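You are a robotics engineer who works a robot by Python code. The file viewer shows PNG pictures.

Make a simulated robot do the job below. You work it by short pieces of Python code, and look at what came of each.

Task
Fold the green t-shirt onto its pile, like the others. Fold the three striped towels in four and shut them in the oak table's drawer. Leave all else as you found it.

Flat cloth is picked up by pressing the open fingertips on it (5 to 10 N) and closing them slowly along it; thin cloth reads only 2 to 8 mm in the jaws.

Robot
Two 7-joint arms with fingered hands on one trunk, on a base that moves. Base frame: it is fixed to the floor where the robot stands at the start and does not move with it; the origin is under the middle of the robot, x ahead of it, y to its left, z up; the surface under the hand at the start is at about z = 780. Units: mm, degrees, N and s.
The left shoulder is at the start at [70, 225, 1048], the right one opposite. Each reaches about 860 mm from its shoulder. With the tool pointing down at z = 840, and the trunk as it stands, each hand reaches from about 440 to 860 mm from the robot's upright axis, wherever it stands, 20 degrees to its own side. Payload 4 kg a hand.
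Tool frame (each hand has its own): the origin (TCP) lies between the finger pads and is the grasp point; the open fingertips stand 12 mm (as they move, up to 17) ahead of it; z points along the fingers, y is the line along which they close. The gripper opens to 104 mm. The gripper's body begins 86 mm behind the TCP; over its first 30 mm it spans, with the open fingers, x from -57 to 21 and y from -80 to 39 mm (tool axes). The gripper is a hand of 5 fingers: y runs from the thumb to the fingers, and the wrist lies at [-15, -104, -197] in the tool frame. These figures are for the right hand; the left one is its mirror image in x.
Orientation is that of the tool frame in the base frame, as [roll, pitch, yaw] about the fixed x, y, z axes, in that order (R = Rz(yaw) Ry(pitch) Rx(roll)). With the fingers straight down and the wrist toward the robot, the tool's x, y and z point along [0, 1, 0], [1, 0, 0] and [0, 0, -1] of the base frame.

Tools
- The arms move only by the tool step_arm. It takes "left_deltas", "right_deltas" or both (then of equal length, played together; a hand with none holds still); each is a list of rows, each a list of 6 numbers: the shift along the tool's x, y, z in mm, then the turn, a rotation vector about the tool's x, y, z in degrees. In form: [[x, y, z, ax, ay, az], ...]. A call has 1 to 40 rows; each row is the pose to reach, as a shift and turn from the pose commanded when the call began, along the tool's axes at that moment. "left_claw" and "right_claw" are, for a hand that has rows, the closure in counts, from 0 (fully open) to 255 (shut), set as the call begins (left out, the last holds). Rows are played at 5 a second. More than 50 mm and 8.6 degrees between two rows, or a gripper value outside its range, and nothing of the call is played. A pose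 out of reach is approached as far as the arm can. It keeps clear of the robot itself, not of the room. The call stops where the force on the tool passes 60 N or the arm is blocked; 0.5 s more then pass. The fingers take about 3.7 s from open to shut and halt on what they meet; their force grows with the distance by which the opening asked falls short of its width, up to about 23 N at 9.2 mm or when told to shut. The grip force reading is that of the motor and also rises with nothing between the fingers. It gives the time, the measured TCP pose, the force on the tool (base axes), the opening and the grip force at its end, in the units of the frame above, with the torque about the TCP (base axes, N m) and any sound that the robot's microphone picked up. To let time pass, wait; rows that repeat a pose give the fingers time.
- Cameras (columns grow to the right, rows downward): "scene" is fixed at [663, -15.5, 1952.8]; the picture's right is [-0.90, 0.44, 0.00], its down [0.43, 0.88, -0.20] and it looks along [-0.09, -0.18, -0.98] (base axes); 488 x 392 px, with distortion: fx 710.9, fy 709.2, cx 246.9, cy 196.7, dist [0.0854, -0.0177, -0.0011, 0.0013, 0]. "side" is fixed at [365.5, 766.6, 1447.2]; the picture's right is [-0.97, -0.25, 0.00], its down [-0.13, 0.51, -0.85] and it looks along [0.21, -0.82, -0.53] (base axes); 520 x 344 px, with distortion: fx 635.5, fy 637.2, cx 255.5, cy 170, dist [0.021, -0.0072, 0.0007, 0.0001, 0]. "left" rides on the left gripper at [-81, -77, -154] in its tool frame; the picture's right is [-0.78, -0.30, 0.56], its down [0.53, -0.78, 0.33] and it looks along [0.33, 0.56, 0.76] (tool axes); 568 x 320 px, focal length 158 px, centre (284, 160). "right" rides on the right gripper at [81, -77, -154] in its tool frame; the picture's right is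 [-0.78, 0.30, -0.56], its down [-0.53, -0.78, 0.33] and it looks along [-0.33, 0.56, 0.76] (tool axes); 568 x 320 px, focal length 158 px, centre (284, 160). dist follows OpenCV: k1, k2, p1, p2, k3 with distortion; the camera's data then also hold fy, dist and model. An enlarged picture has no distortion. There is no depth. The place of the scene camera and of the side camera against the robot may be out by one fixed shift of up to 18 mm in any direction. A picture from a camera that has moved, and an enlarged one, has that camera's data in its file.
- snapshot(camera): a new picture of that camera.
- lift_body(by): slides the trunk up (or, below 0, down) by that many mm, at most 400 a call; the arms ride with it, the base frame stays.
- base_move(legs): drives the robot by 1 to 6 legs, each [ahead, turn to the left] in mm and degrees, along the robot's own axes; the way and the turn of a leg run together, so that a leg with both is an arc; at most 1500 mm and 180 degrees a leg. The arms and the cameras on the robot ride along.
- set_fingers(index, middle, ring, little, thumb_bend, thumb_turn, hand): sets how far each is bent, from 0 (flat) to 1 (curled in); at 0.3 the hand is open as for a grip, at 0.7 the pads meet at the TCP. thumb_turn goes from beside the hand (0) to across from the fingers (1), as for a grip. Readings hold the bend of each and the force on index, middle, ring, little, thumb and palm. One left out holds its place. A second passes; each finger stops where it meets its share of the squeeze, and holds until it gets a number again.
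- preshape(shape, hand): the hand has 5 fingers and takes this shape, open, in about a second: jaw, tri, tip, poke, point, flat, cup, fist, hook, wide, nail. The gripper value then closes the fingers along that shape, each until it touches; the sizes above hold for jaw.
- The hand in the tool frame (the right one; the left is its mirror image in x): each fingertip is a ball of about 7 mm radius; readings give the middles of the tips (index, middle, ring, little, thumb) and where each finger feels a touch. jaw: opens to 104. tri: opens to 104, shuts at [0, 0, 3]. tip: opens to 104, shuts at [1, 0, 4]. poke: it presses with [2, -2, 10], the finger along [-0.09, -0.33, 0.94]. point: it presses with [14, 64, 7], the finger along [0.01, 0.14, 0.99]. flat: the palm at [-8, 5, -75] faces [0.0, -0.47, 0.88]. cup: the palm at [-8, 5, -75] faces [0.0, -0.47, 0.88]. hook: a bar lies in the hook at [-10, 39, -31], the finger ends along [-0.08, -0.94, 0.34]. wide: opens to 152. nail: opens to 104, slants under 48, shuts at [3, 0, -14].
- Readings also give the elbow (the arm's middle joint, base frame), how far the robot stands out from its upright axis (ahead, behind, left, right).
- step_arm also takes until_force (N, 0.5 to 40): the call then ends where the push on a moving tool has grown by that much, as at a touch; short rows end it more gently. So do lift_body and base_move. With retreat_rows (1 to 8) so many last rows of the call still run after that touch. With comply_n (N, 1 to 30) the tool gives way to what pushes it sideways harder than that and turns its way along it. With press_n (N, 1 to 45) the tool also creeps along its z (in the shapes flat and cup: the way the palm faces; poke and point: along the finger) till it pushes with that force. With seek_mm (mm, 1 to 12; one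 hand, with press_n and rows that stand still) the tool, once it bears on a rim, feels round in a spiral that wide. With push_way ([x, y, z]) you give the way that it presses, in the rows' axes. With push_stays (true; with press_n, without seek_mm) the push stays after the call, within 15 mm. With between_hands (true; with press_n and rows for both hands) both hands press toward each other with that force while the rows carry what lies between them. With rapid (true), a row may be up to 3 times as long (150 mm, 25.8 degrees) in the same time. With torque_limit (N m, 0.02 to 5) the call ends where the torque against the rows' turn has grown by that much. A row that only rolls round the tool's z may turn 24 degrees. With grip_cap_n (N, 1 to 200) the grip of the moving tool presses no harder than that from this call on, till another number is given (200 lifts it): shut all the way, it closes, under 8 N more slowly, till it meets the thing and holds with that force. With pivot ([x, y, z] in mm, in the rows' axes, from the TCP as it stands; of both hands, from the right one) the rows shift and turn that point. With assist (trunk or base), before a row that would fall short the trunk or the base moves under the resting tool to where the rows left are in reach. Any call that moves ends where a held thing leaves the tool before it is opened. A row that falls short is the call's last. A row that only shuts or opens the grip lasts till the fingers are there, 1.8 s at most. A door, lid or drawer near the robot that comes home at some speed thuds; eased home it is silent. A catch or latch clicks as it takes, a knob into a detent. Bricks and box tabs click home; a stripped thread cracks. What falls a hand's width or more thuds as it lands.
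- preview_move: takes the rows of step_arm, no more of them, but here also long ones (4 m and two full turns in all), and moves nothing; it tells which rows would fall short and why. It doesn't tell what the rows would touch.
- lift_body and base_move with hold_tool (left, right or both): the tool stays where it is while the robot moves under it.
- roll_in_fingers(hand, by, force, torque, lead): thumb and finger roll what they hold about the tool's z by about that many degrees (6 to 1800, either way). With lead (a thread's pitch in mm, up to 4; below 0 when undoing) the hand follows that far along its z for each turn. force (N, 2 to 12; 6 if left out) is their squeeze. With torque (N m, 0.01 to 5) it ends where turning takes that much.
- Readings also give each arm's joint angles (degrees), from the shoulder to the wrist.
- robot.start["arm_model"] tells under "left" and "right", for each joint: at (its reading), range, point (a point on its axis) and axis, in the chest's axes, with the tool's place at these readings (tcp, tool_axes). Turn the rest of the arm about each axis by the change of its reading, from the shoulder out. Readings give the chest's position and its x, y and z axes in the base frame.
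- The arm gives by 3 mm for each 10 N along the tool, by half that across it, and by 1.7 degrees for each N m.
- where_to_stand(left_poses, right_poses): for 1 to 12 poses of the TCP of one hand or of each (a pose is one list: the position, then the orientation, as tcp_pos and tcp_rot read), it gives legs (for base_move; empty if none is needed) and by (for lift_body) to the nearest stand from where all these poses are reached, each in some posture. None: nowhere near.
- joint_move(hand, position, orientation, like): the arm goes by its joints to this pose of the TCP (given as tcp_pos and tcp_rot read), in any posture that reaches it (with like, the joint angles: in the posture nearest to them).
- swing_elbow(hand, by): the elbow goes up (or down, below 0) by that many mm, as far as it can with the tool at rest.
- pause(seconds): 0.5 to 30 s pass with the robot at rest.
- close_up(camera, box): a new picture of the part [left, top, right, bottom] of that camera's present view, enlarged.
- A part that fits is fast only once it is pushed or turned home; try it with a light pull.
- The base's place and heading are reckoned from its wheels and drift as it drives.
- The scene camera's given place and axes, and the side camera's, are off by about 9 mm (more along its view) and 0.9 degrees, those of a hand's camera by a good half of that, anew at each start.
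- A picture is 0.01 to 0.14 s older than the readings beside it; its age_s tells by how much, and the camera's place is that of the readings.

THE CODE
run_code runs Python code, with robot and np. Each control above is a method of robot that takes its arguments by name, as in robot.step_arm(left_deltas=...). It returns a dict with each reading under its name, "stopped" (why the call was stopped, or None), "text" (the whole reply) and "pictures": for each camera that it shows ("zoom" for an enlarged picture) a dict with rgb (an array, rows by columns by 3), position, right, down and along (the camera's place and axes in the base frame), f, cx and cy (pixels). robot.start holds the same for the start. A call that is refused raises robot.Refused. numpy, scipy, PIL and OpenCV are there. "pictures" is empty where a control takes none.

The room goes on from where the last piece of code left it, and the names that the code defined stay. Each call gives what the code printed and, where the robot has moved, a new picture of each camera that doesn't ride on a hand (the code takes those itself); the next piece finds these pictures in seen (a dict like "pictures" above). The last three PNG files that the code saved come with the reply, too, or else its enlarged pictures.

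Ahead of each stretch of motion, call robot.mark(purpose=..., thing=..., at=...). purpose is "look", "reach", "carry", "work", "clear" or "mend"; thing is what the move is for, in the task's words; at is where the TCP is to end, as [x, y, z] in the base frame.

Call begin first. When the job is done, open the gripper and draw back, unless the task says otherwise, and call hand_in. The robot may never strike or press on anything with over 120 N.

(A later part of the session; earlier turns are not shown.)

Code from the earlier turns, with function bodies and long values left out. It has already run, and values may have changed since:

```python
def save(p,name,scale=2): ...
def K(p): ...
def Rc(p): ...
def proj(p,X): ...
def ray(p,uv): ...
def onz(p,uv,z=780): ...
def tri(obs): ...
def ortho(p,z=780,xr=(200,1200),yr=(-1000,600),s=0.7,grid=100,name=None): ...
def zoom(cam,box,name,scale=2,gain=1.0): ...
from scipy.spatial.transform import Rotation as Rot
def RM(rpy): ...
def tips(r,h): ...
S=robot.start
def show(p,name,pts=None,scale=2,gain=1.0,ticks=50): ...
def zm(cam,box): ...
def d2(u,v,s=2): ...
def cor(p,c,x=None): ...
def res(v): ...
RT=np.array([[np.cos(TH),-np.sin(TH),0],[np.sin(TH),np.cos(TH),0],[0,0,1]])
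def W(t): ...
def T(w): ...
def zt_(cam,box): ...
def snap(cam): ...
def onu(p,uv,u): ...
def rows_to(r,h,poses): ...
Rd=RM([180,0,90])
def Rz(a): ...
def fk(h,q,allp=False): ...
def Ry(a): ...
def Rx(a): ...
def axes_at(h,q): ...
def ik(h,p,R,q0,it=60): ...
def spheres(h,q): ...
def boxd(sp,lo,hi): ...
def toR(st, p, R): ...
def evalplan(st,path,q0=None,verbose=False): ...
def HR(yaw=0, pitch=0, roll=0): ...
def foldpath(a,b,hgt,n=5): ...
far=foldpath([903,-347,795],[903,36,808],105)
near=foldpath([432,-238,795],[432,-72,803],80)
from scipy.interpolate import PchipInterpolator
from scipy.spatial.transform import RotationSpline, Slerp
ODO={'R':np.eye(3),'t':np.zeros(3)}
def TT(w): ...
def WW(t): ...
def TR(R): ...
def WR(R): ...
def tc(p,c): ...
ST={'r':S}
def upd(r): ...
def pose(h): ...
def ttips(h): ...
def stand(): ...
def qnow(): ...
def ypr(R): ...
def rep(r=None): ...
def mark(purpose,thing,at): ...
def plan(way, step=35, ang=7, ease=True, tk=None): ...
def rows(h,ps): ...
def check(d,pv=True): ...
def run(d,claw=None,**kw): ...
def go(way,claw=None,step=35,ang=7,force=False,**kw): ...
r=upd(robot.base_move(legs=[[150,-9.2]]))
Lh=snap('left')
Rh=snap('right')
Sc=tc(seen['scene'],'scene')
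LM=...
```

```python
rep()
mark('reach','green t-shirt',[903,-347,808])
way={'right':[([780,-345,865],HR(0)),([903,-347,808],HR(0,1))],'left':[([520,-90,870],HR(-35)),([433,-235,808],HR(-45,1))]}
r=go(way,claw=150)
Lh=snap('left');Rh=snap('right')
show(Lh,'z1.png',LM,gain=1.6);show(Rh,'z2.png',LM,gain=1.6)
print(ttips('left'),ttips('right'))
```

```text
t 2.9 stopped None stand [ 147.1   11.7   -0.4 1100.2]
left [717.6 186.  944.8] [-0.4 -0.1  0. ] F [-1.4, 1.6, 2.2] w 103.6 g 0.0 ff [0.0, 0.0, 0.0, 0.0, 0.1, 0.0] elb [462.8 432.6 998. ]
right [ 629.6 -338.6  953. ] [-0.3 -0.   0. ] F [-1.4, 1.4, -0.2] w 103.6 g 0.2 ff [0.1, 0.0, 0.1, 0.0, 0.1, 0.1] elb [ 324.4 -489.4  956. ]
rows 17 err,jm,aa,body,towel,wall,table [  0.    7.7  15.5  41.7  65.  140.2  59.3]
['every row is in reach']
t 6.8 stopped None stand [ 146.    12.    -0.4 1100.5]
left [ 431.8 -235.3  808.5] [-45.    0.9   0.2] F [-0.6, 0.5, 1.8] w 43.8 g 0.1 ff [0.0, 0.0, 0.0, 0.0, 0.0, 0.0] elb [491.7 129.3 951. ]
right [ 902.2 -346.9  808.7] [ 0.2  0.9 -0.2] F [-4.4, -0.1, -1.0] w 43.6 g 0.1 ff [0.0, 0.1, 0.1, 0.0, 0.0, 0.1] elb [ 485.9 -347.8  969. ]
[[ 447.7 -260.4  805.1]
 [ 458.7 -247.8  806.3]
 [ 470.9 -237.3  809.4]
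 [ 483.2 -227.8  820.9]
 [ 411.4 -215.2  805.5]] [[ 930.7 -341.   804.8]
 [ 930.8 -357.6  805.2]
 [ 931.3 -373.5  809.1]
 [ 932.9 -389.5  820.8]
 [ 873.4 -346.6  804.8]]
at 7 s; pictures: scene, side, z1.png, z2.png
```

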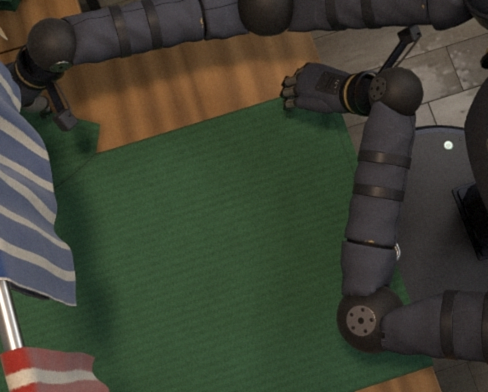

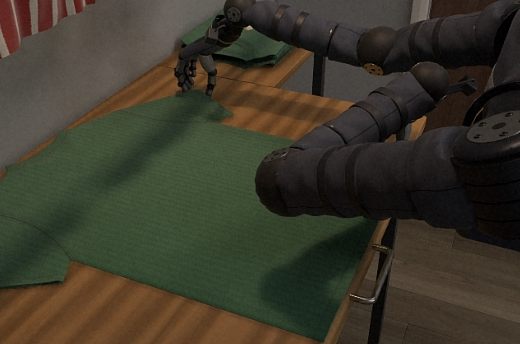

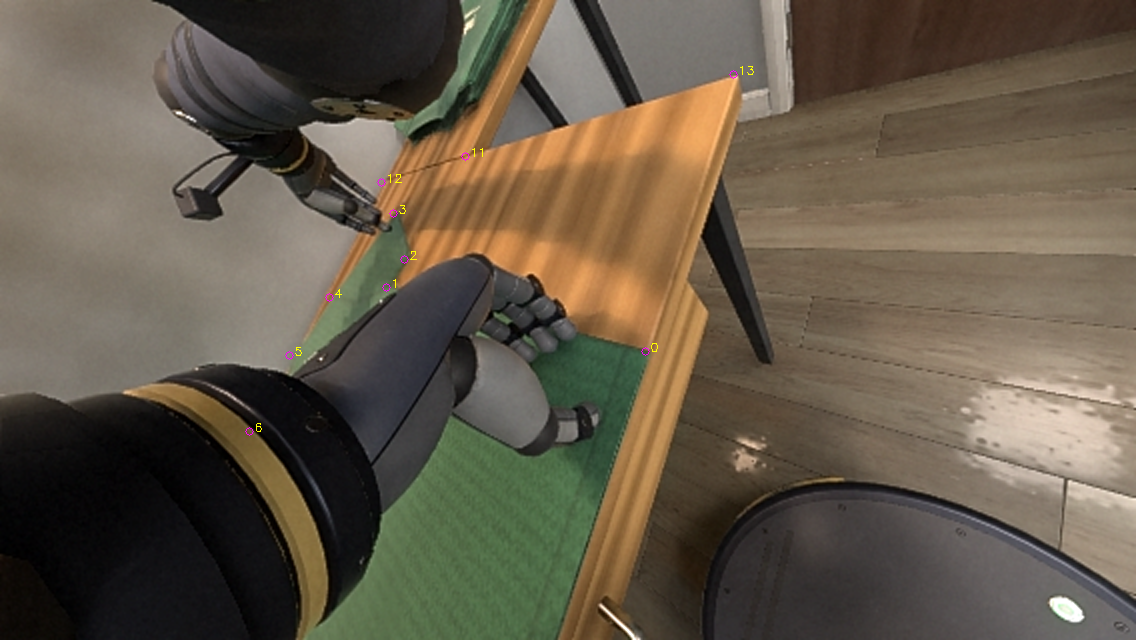

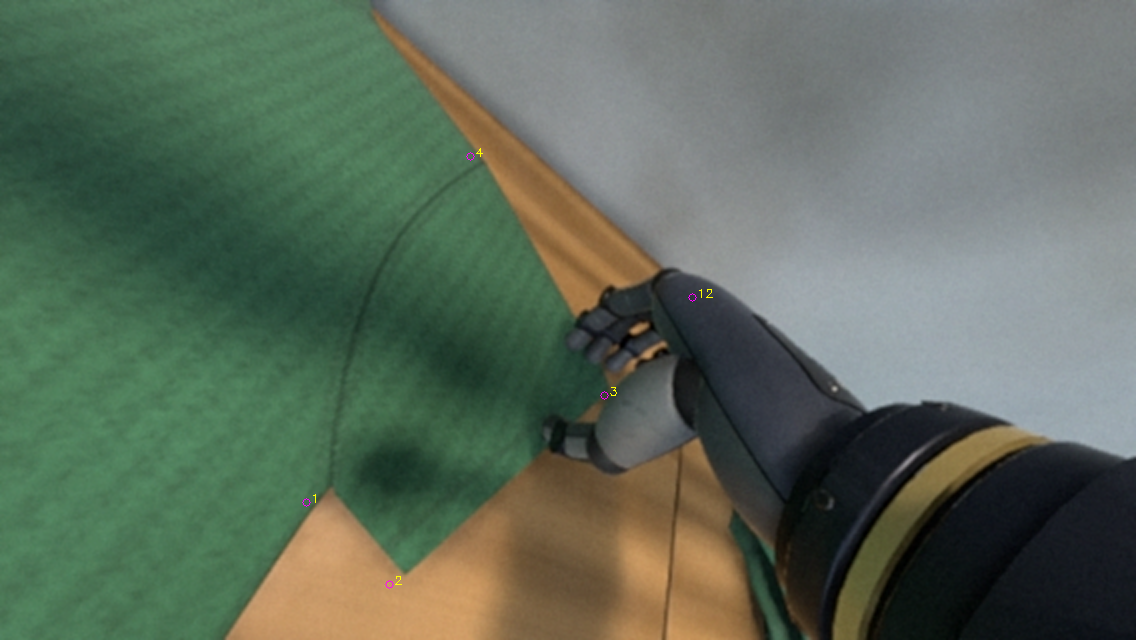

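```python
for z in (778,785,792):
    print(z,[onz(Rh,d2(*uv),z)[:2] for uv in [(332,489),(405,573),(613,385),(484,161)]], onz(Lh,d2(645,351),z)[:2])
Sd=snap('side'); Q=zt_('side',[150,40,260,130]); show(Q,'z1.png',np.vstack([ttips('right'),LM[1:4]]),gain=1.7)
Q2=zt_('scene',[260,50,370,140]); show(Q2,'z2.png',np.vstack([ttips('left'),LM[:1]]),gain=1.7)
```

```text
778 [array([ 813.9, -268.4]), array([ 794.5, -313.9]), array([ 935.2, -400. ]), array([1044.7, -225.2])] [ 403.9 -264.9]
785 [array([ 814.2, -268.2]), array([ 795.5, -311.9]), array([ 930.9, -394.8]), array([1036.2, -226.6])] [ 400.6 -263.7]
792 [array([ 814.5, -268. ]), array([ 796.5, -310. ]), array([ 926.6, -389.6]), array([1027.8, -228. ])] [ 397.2 -262.5]
at 7 s; pictures: z1.png, z2.png
```

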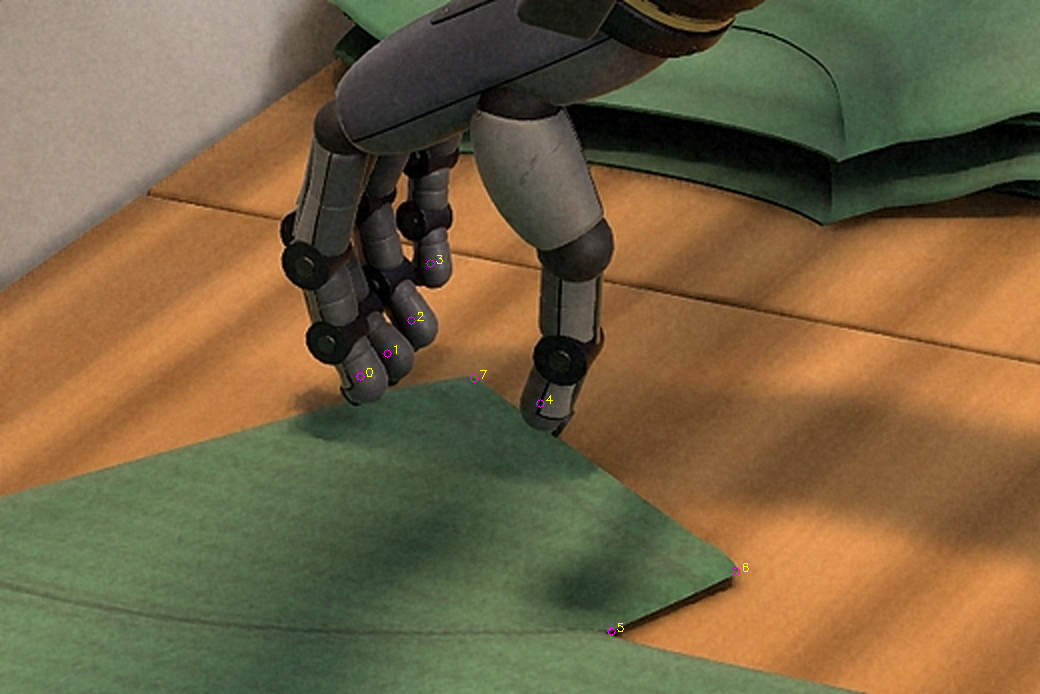

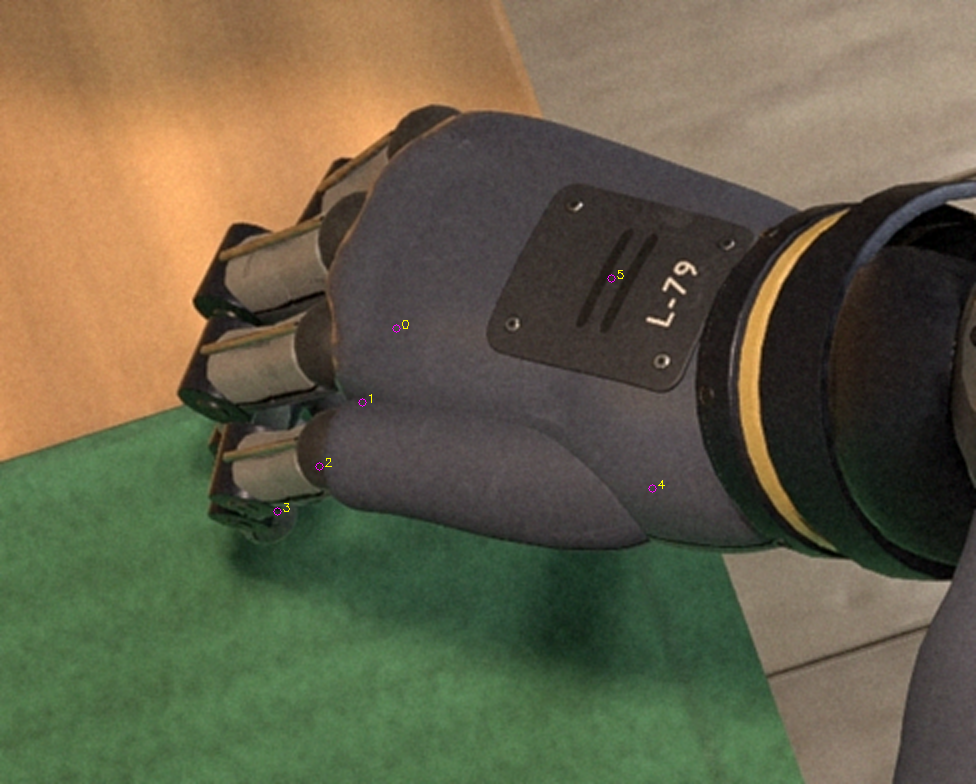

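```python
def still(hs,n,claw=None,**kw):
    a={h+'_deltas':[[0]*6]*n for h in hs}
    if claw is not None:
        for h in hs: a[h+'_claw']=int(claw[h] if isinstance(claw,dict) else claw)
    return upd(robot.step_arm(**a,**kw))
BOTH=('left','right')
mark('reach','green t-shirt',[905,-349,794])
r=run({'right':[(np.array([905,-349,799.]),HR(0,1))]*5,'left':[(np.array([432,-235,799.]),HR(-45,1))]*5},press_n=7); rep(r)
```

```text
t 8.1 stopped None stand [ 144.7   12.5   -0.4 1100.6]
left [ 431.4 -234.4  794. ] [-45.    1.2  -0.3] F [-1.5, 0.5, 1.2] w 43.8 g 0.1 ff [0.0, 0.1, 0.0, 0.1, 0.0, 0.0] elb [489.7 135.  943. ]
right [ 905.5 -348.8  793.6] [-0.3  1.2  0.3] F [-3.2, -0.8, 6.6] w 44.0 g 0.1 ff [0.1, 0.1, 0.0, 0.0, 0.1, 0.0] elb [ 488.8 -341.2  968. ]
at 8 s; pictures: scene, side
```

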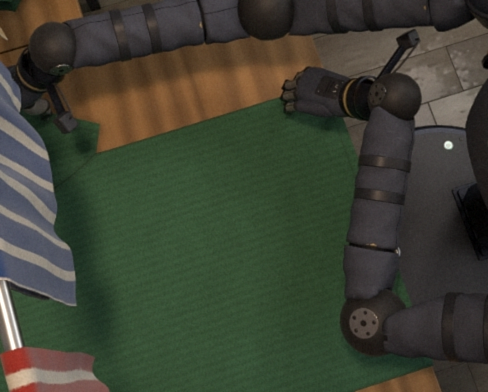

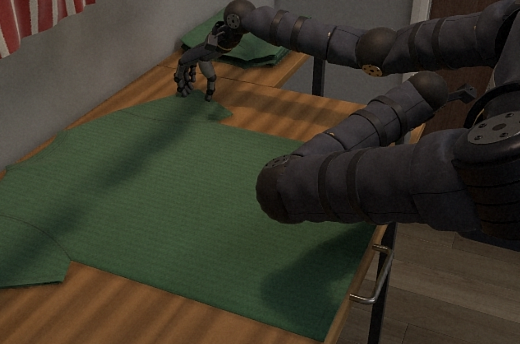

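```python
r=still(BOTH,4,press_n=7); rep(r); print(r['text'])
```

```text
t 9.3 stopped None stand [ 144.2   12.7   -0.4 1100.6]
left [ 431.5 -234.8  793.5] [-44.9   1.1  -0.3] F [-0.5, -0.3, 6.7] w 43.4 g 0.0 ff [0.0, 0.0, 0.0, 0.0, 0.0, 0.0] elb [488.6 134.9 943. ]
right [ 905.6 -348.6  794.1] [-0.3  1.1  0.2] F [-3.4, -2.0, 7.4] w 42.8 g 0.1 ff [0.0, 0.0, 0.0, 0.1, 0.0, 0.0] elb [ 488.8 -341.2  969. ]
time_s: 9.3
left_tcp_pos: [388.4, -300.8, 793.5]
left_tcp_rot: [178.9, 0.3, 35.9]
left_contact_force: [-0.5, -0.3, 6.7]
left_mean force: [-0.54, 0.03, 5.92]
left_ft_torque: [0.1, -0.04, 0.23]
left_width: 43.4
left_gripper_force: 0.0
left_shape: jaw
left_bend: [0.54, 0.54, 0.53, 0.53, 0.54, 1.0]
left_finger forces: [0.0, 0.0, 0.0, 0.0, 0.0, 0.0]
left_fingertips: [[-6.5, 28.9, 3.8], [10.2, 27.8, 2.7], [26.3, 29.1, -0.4], [41.7, 31.2, -11.8], [-0.2, -28.6, 2.6]]
left_joint angles: [60.2, -14.2, -93.7, 103.6, 26.9, -86.8, 69.5]
left_elbow: [503.9, 55.0, 943.0]
right_tcp_pos: [838.2, -488.9, 794.1]
right_tcp_rot: [178.9, -0.2, 80.5]
right_contact_force: [-3.4, -2.0, 7.4]
right_mean force: [-3.2, -1.59, 6.69]
right_ft_torque: [0.46, -0.18, 0.23]
right_width: 42.8
right_gripper_force: 0.1
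right_shape: jaw
right_bend: [0.54, 0.54, 0.53, 0.53, 0.55, 1.0]
right_finger forces: [0.0, 0.0, 0.0, 0.1, 0.0, 0.0]
right_fingertips: [[5.8, 28.5, 4.3], [-10.8, 28.5, 4.0], [-26.7, 29.0, 0.1], [-42.7, 30.8, -11.5], [0.4, -28.8, 3.4]]
right_joint angles: [61.2, 23.9, -27.7, 40.6, 37.4, -58.4, -2.3]
right_elbow: [428.0, -415.0, 969.0]
left joints allow a turn about the tool's z of: [110.0, -10.0]
right joints allow a turn about the tool's z of: [60.0, -20.0]
trunk travel left (down, up): [-595.0, 345.0]
robot x, y, heading: [146.3, -14.4, -9.2]
stands out: [830.0, 270.0, 310.0, 430.0]
chest position: [144.4, -10.5, 1100.6]
chest axes: [[0.9859, -0.1672, 0.0015], [0.1672, 0.9859, -0.0006], [-0.0014, 0.0009, 1.0]]
at 10 s; pictures: scene, side
```

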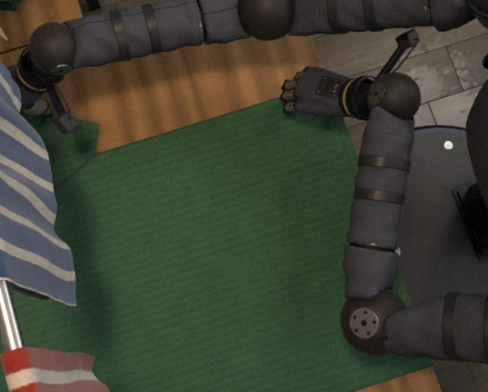

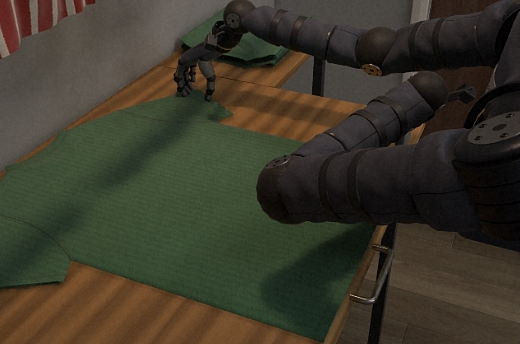

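```python
r=still(BOTH,9,claw=255,press_n=7); rep(r)
def handviews(gain=1.6,box=None):
    global Lh,Rh
    Lh=zt_('left',box or [200,90,400,280]);Rh=zt_('right',[568-box[2],box[1],568-box[0],box[3]] if box else [168,90,368,280])
    show(Lh,'z1.png',gain=gain);show(Rh,'z2.png',gain=gain)
handviews()
Q=zt_('side',[150,40,260,130]); show(Q,'z3.png',gain=1.7)
```

```text
t 14.4 stopped None stand [ 144.3   12.8   -0.4 1100.5]
left [ 432.  -234.3  792.5] [-44.9   1.4  -0.2] F [0.7, 0.6, 7.9] w 0.0 g 23.1 ff [0.0, 0.0, 0.0, 0.1, 0.0, 0.1] elb [488.7 134.9 942. ]
right [ 905.2 -347.9  793.4] [-0.2  1.3  0.3] F [-5.1, 0.3, 6.9] w 0.0 g 23.2 ff [0.0, 0.0, 0.0, 0.1, 0.1, 0.0] elb [ 487.9 -341.4  967. ]
at 14 s; pictures: scene, side, z1.png, z2.png, z3.png
```

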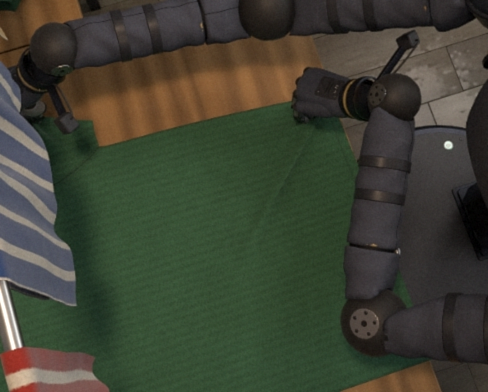

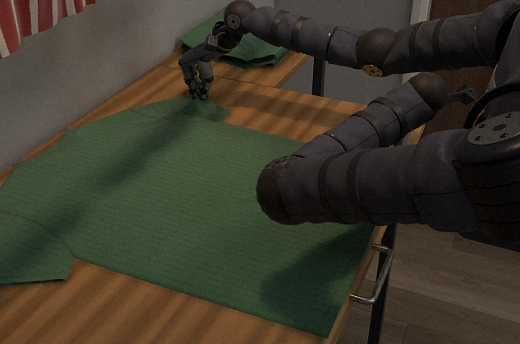

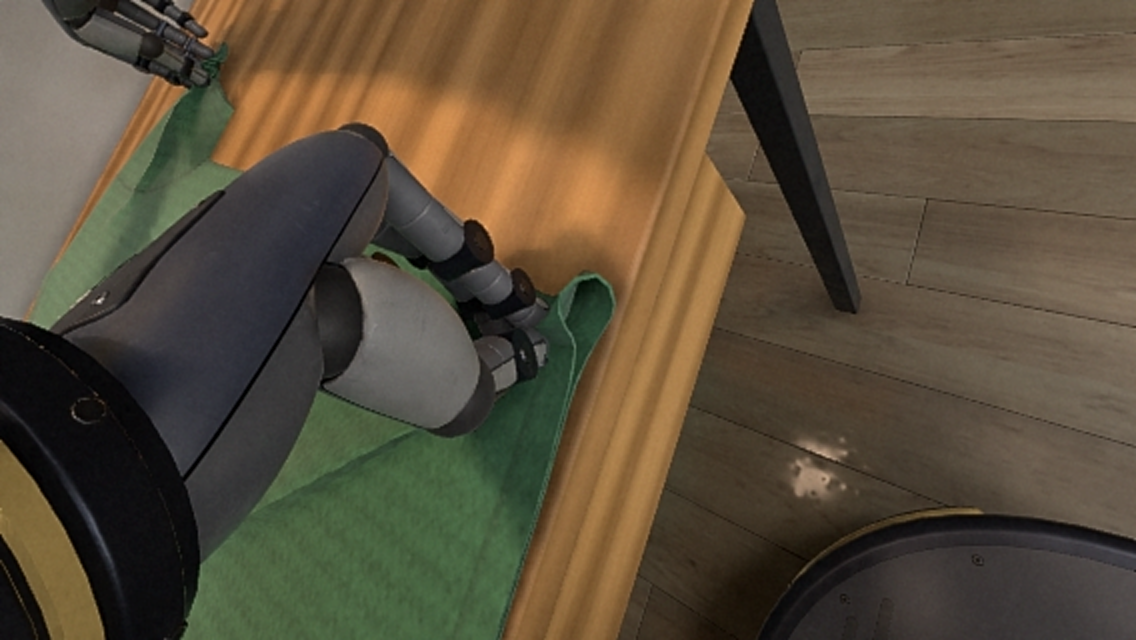

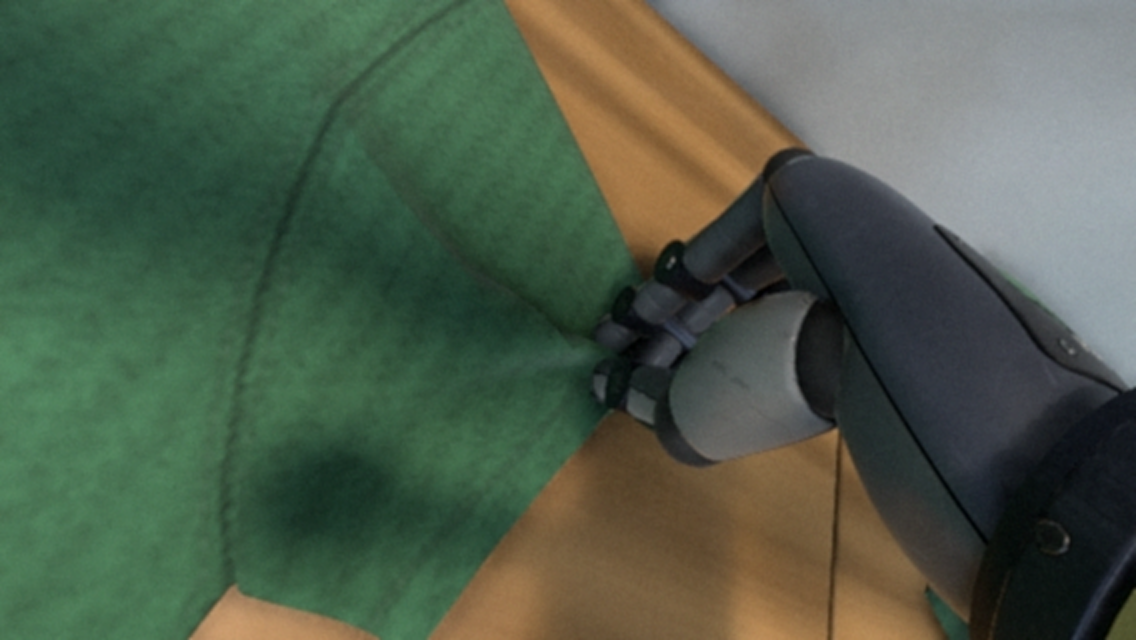

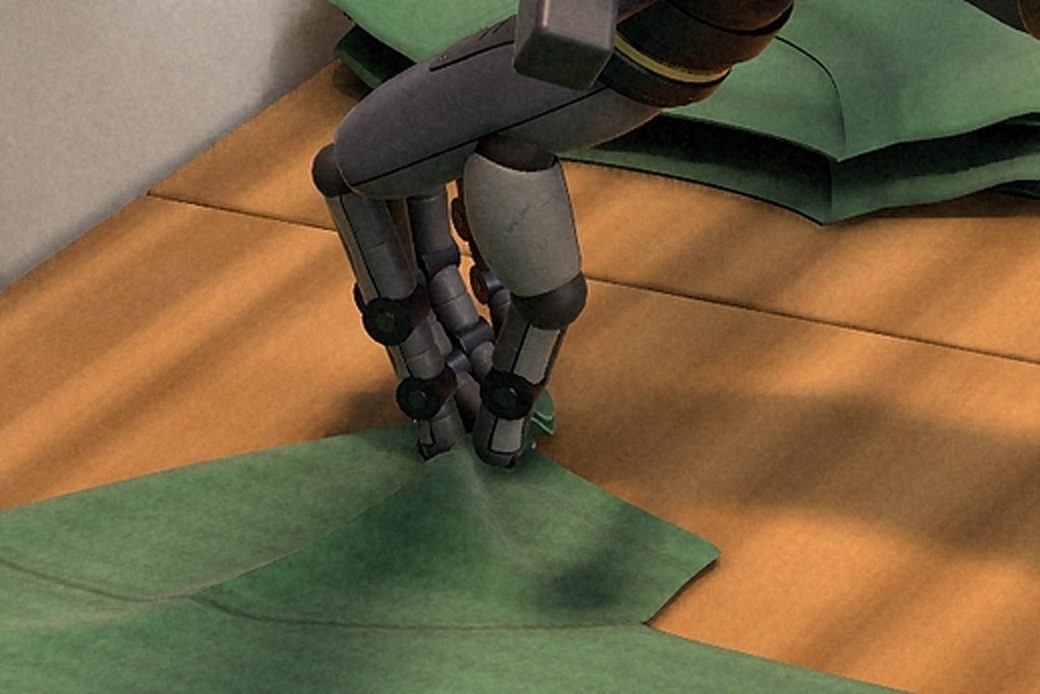

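```python
def orthos(xr=(330,1150),yr=(-520,460),s=1.1,z=785,grid=50):
    global Sc,Sd
    Sc=snap('scene');Sd=snap('side')
    for p,n in((Sc,'o1.png'),(Sd,'o2.png')):
        q=dict(p); q['rgb']=np.clip(p['rgb']*1.5,0,255).astype(np.uint8); ortho(q,z=z,xr=xr,yr=yr,s=s,grid=grid,name=n)
orthos()
```

```text
at 14 s; pictures: o1.png, o2.png
```

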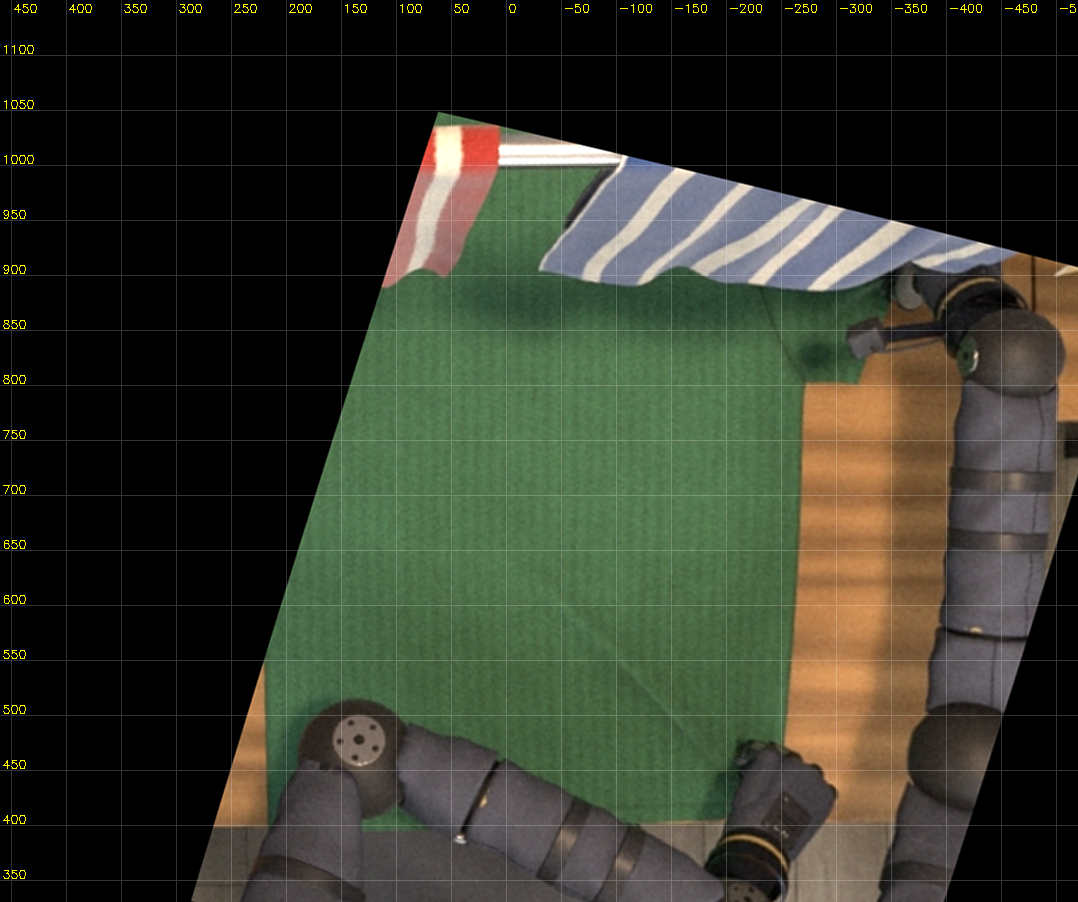

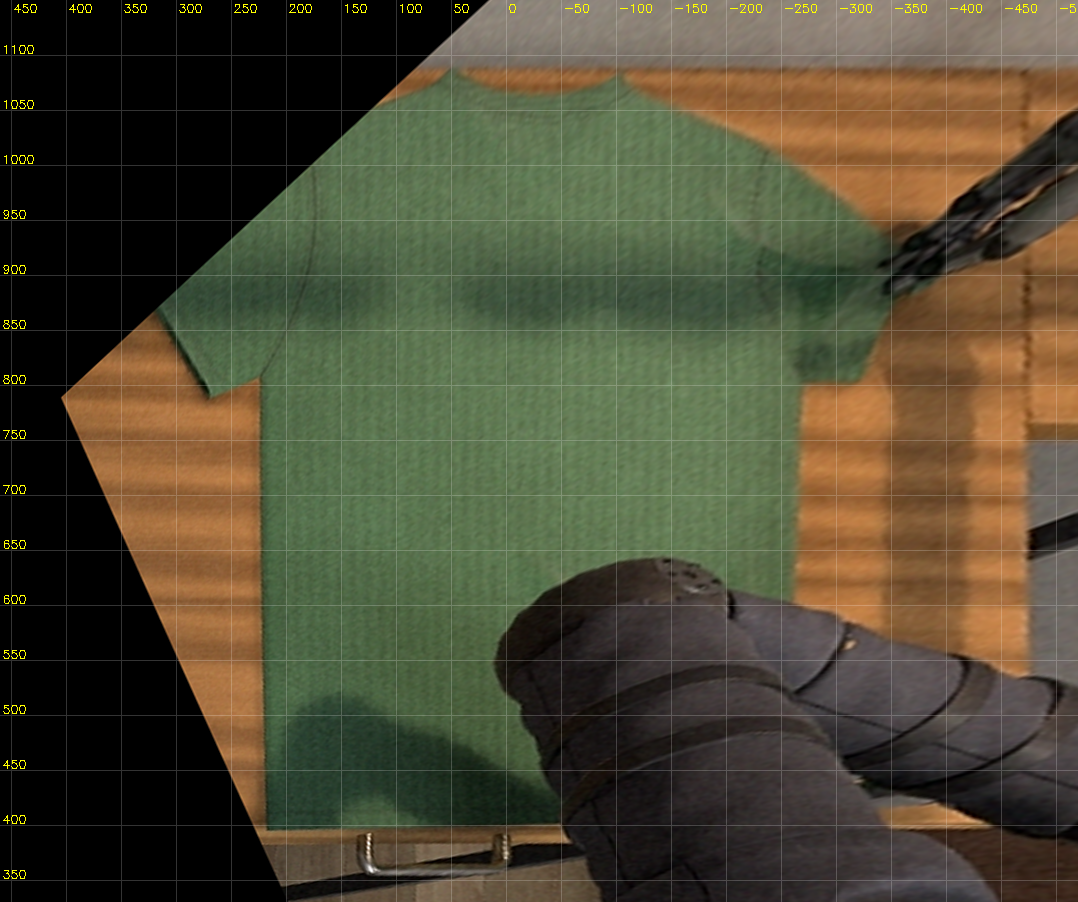

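```python
def arc(a,b,hgt,n=7):
    return foldpath(a,b,hgt,n)[1:]
far=arc(pose('right')[0],[905,15,815],120); near=arc(pose('left')[0],[430,-98,812],58)
mark('work','green t-shirt',far[-1])
way={'right':[(p,HR(y,pt)) for p,y,pt in zip(far,[0,0,3,6,8,8],[8,16,20,20,17,14])],'left':[(p,HR(y,1)) for p,y in zip(near,[-45,-46,-48,-50,-50,-50])]}
r=go(way,step=22)
orthos(); Q=zt_('left',[150,40,450,300]); show(Q,'z1.png',gain=1.6)
```

```text
rows 24 err,jm,aa,body,towel,wall,table [  0.    8.9  -4.2  22.2  31.7 140.3  51.3]
['every row is in reach']
t 19.7 stopped None stand [ 145.7   12.3   -0.4 1100.1]
left [430.  -98.  809.8] [-50.2   0.8   0.1] F [0.9, -0.3, 1.4] w 0.0 g 22.8 ff [0.0, 0.0, 0.0, 0.0, 0.0, 0.1] elb [510. 266. 949.]
right [905.   13.9 807.1] [ 8.  13.7 -0.1] F [-2.8, -1.6, -1.2] w 0.0 g 23.1 ff [0.1, 0.1, 0.0, 0.1, 0.0, 0.0] elb [ 502.  -191.2  940. ]
at 20 s; pictures: scene, side, o1.png, o2.png, z1.png
```

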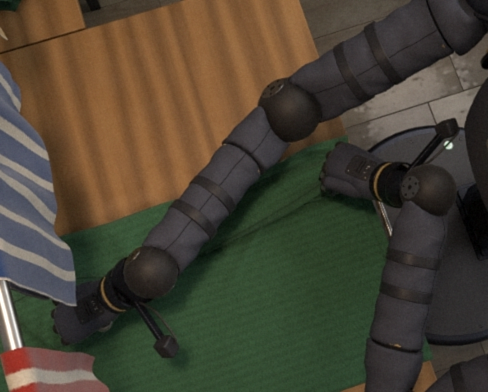

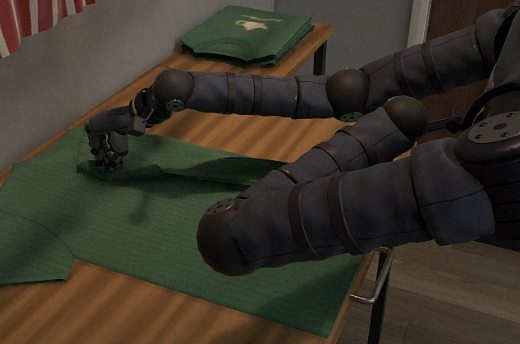

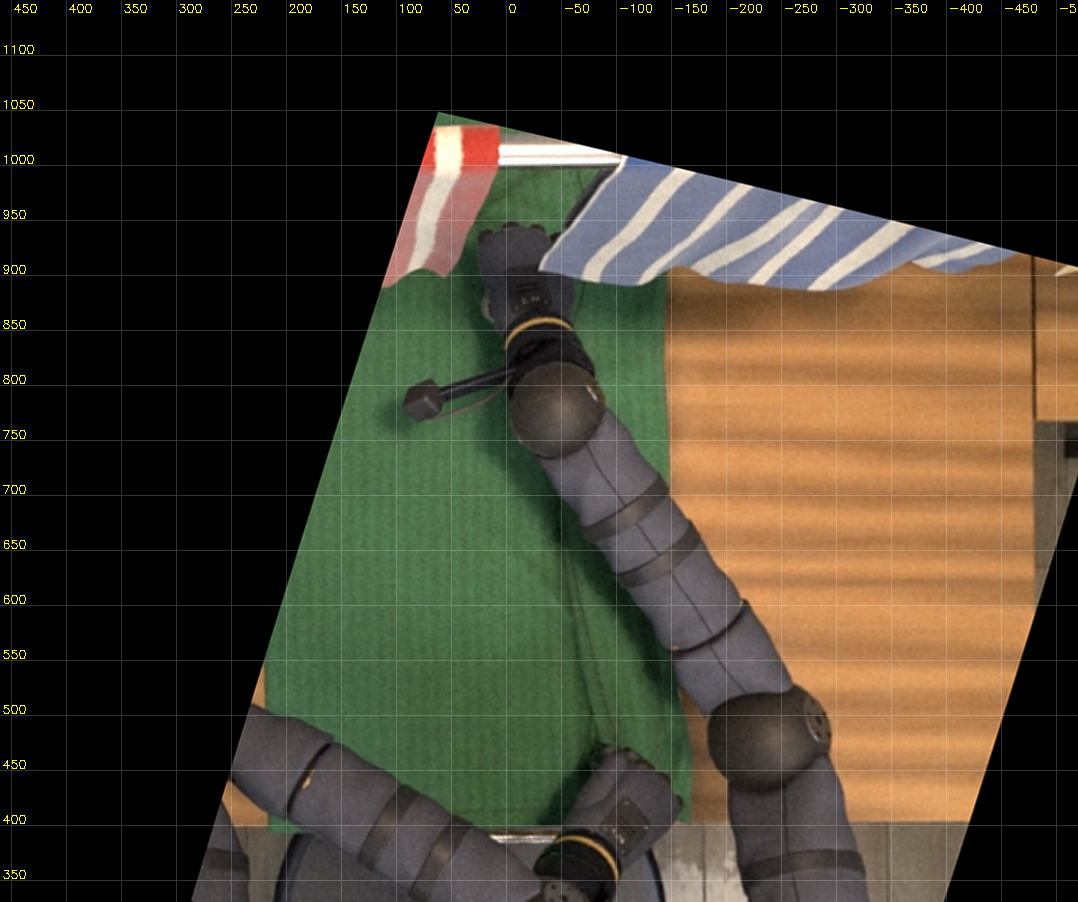

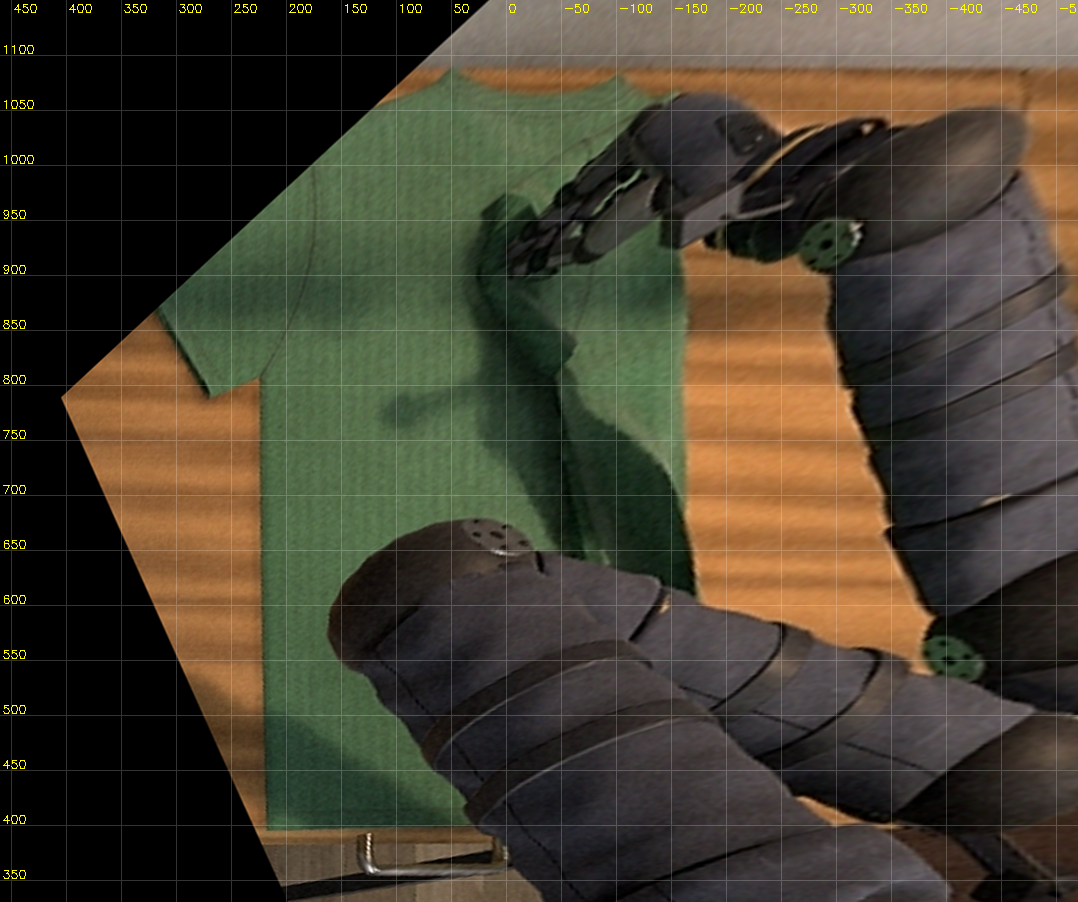

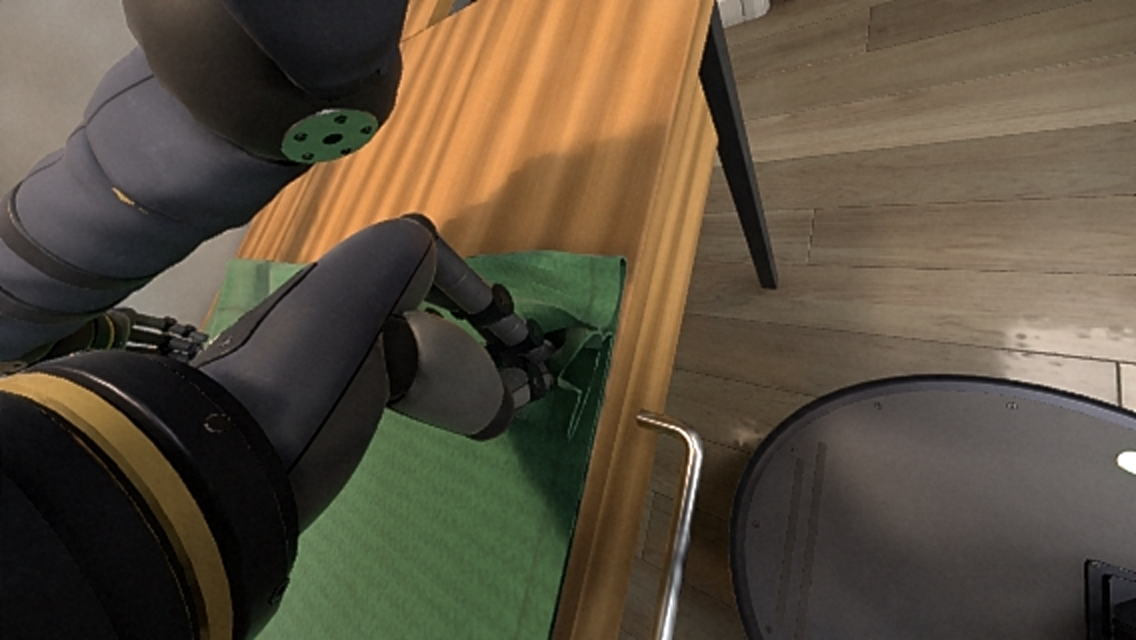

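```python
mark('work','green t-shirt',[905,-20,812])
r=go({'right':[([905,-4,818],HR(8,14)),([905,-22,812],HR(8,12))]},step=12)
orthos(); Q=zt_('side',[40,90,240,230]); show(Q,'z1.png',gain=1.6)
```

```text
rows 4 err,jm,aa,body,towel,wall,table [  0.   13.3  30.6  21.5  95.9 149.7  61.1]
['every row is in reach']
t 21.2 stopped None stand [ 146.    12.    -0.4 1100.1]
left [430.5 -98.4 809.9] [-50.2   0.8   0.1] F [0.7, -0.2, 1.3] w 0.0 g 23.2 ff [0.1, 0.0, 0.1, 0.0, 0.0, 0.1] elb [510. 266. 949.]
right [905.2 -21.8 811.9] [ 8.  12.   0.2] F [-3.0, 0.2, 1.1] w 0.0 g 23.5 ff [0.1, 0.1, 0.0, 0.0, 0.0, 0.1] elb [ 501.9 -215.5  937. ]
at 24 s; pictures: scene, side, o1.png, o2.png, z1.png
```

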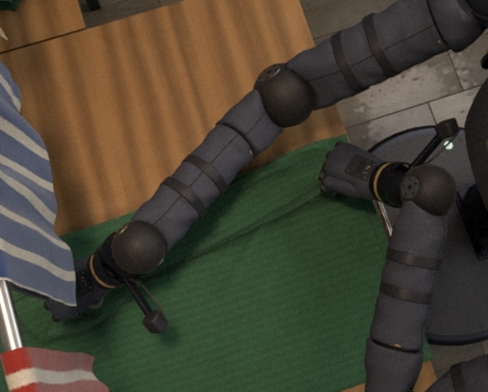

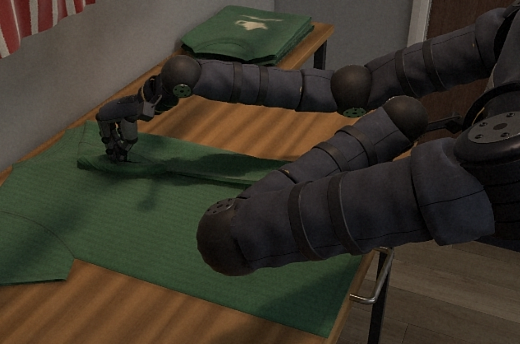

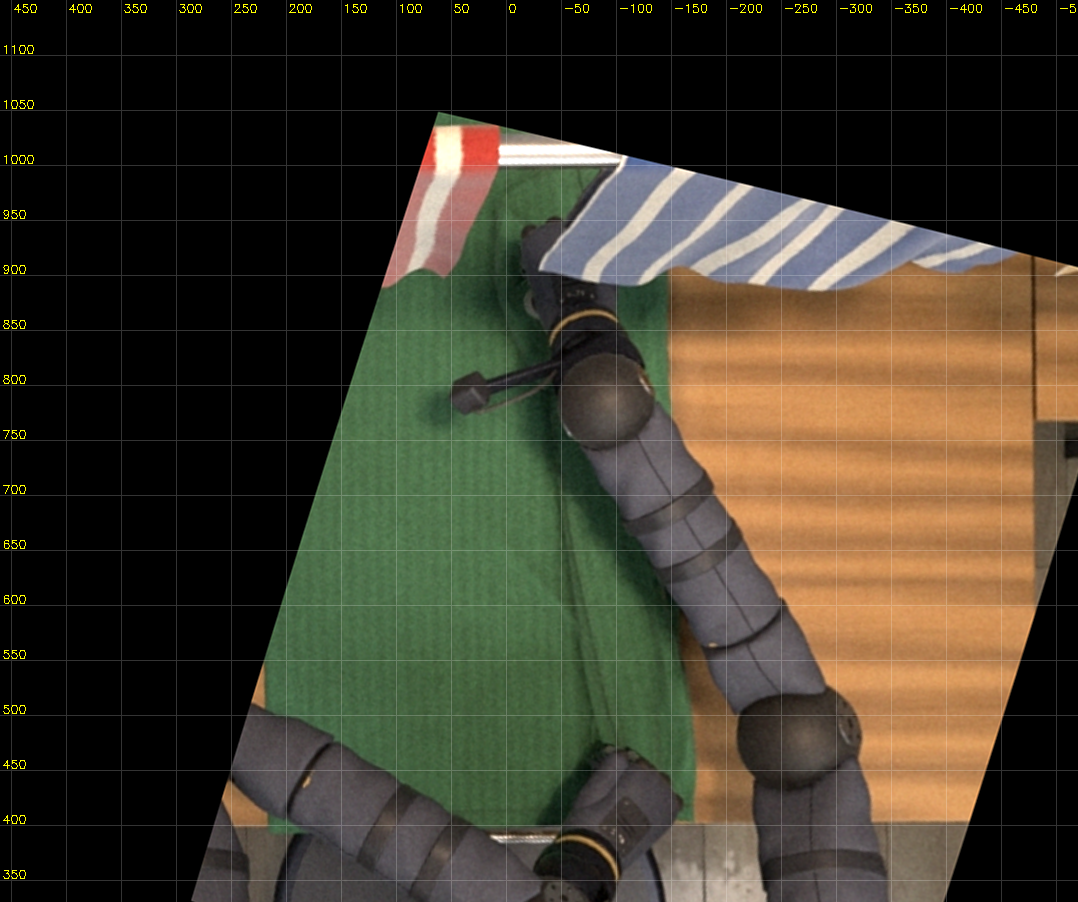

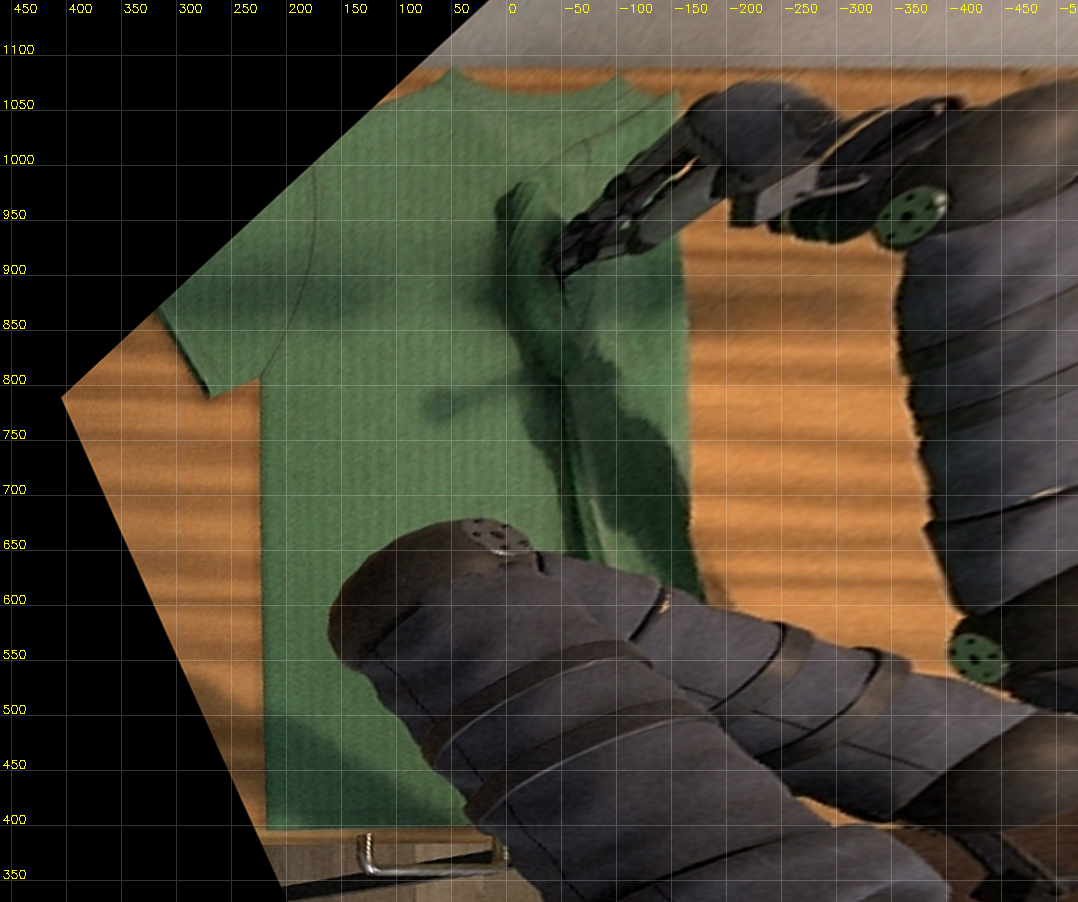

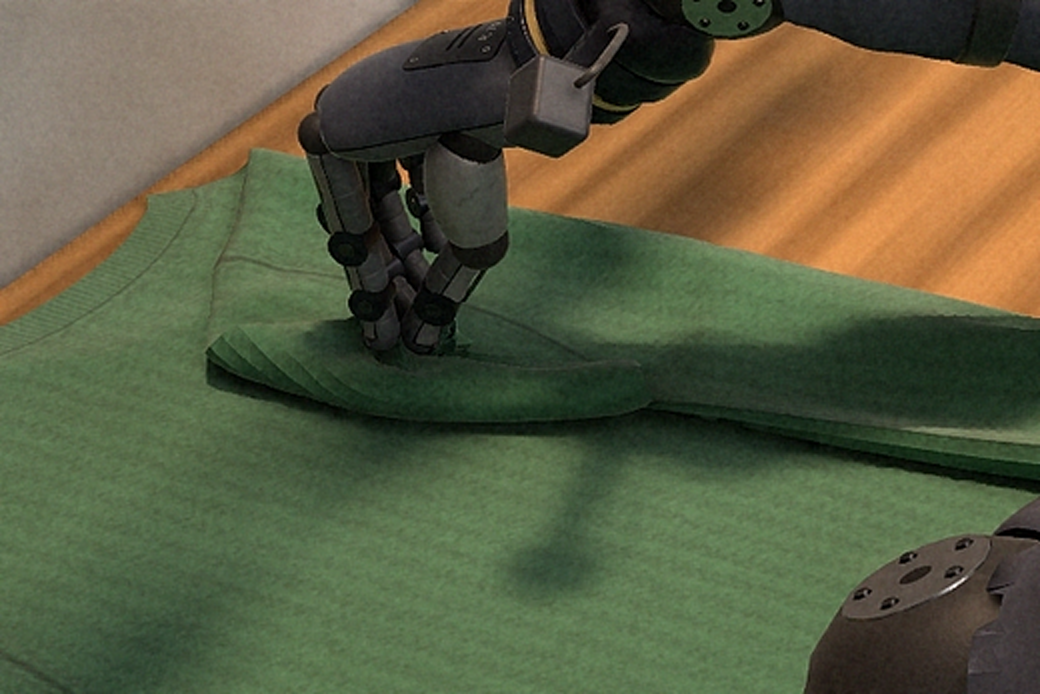

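```python
mark('work','green t-shirt',[905,22,832])
r=go({'right':[([905,22,832],HR(8,16,-18))],'left':[([428,-90,814],HR(-50,1))]},step=15,ang=5)
mark('clear','green t-shirt',[880,50,870])
r=still(BOTH,5,claw=150)
r=go({'right':[([900,40,845],HR(8,16,-14)),([840,40,880],HR(8,14,0))],'left':[([430,-65,830],HR(-50,1)),([470,60,880],HR(-35,1))]})
orthos(); Q=zt_('side',[40,90,340,290]); show(Q,'z1.png',gain=1.6)
```

```text
rows 5 err,jm,aa,body,towel,wall,table [  0.   11.3  30.5  18.6  95.3 150.8  61.9]
['every row is in reach']
t 25.9 stopped None stand [ 145.7   12.1   -0.4 1100.7]
left [428.4 -90.4 813.9] [-50.2   0.8   0.1] F [-1.0, 0.8, -1.6] w 0.0 g 22.7 ff [0.0, 0.0, 0.0, 0.1, 0.0, 0.0] elb [509.9 273.  951. ]
right [905.5  21.1 831.5] [  7.7  16.2 -18.2] F [-1.8, -2.2, -4.7] w 0.0 g 23.6 ff [0.1, 0.1, 0.0, 0.1, 0.0, 0.0] elb [ 514.9 -170.9  971. ]
rows 6 err,jm,aa,body,towel,wall,table [ 35.5   3.   42.   19.9  75.3 158.8  78.3]
['left hand would fall short: row 3, 4, 5, 6 (row 3: joint 4 at its end (1 is at the shoulder); short by 5.0 mm and 0.0 degrees; the last pose is in reach with the trunk moved by 100.0 mm; with assist the robot looks for a place from which the rows are in reach)']
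Traceback (most recent call last):
  File "code24", line 6, in <module>
    r=go({'right':[([900,40,845],HR(8,16,-14)),([840,40,880],HR(8,14,0))],'left':[([430,-65,830],HR(-50,1)),([470,60,880],HR(-35,1))]})
  File "code14", line 69, in go
    if not ok and not force: raise RuntimeError('not in reach')
                             ^^^^^^^^^^^^^^^^^^^^^^^^^^^^^^^^^^
RuntimeError: not in reach
at 28 s; pictures: scene, side
```

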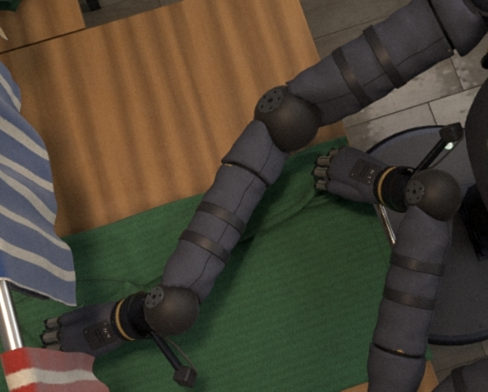

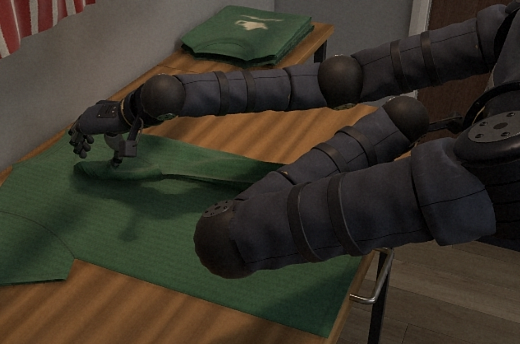

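```python
rep()
Q=zt_('side',[40,90,280,250]); show(Q,'z1.png',gain=1.6)
Q=zt_('left',[200,90,400,280]); show(Q,'z2.png',gain=1.6)
Q=zt_('scene',[0,110,400,392]); show(Q,'z3.png',gain=1.8)
```

```text
t 28.1 stopped None stand [ 145.8   12.2   -0.4 1100.7]
left [427.9 -89.8 814. ] [-50.2   0.8   0.1] F [-0.8, 0.3, -0.4] w 42.8 g 0.1 ff [0.1, 0.1, 0.1, 0.1, 0.1, 0.0] elb [509.9 273.  951. ]
right [904.9  21.6 831.7] [  7.8  16.2 -18. ] F [-2.2, -2.3, -4.1] w 42.6 g 0.1 ff [0.0, 0.1, 0.0, 0.1, 0.0, 0.0] elb [ 514.9 -170.9  970. ]
at 28 s; pictures: z1.png, z2.png, z3.png
```

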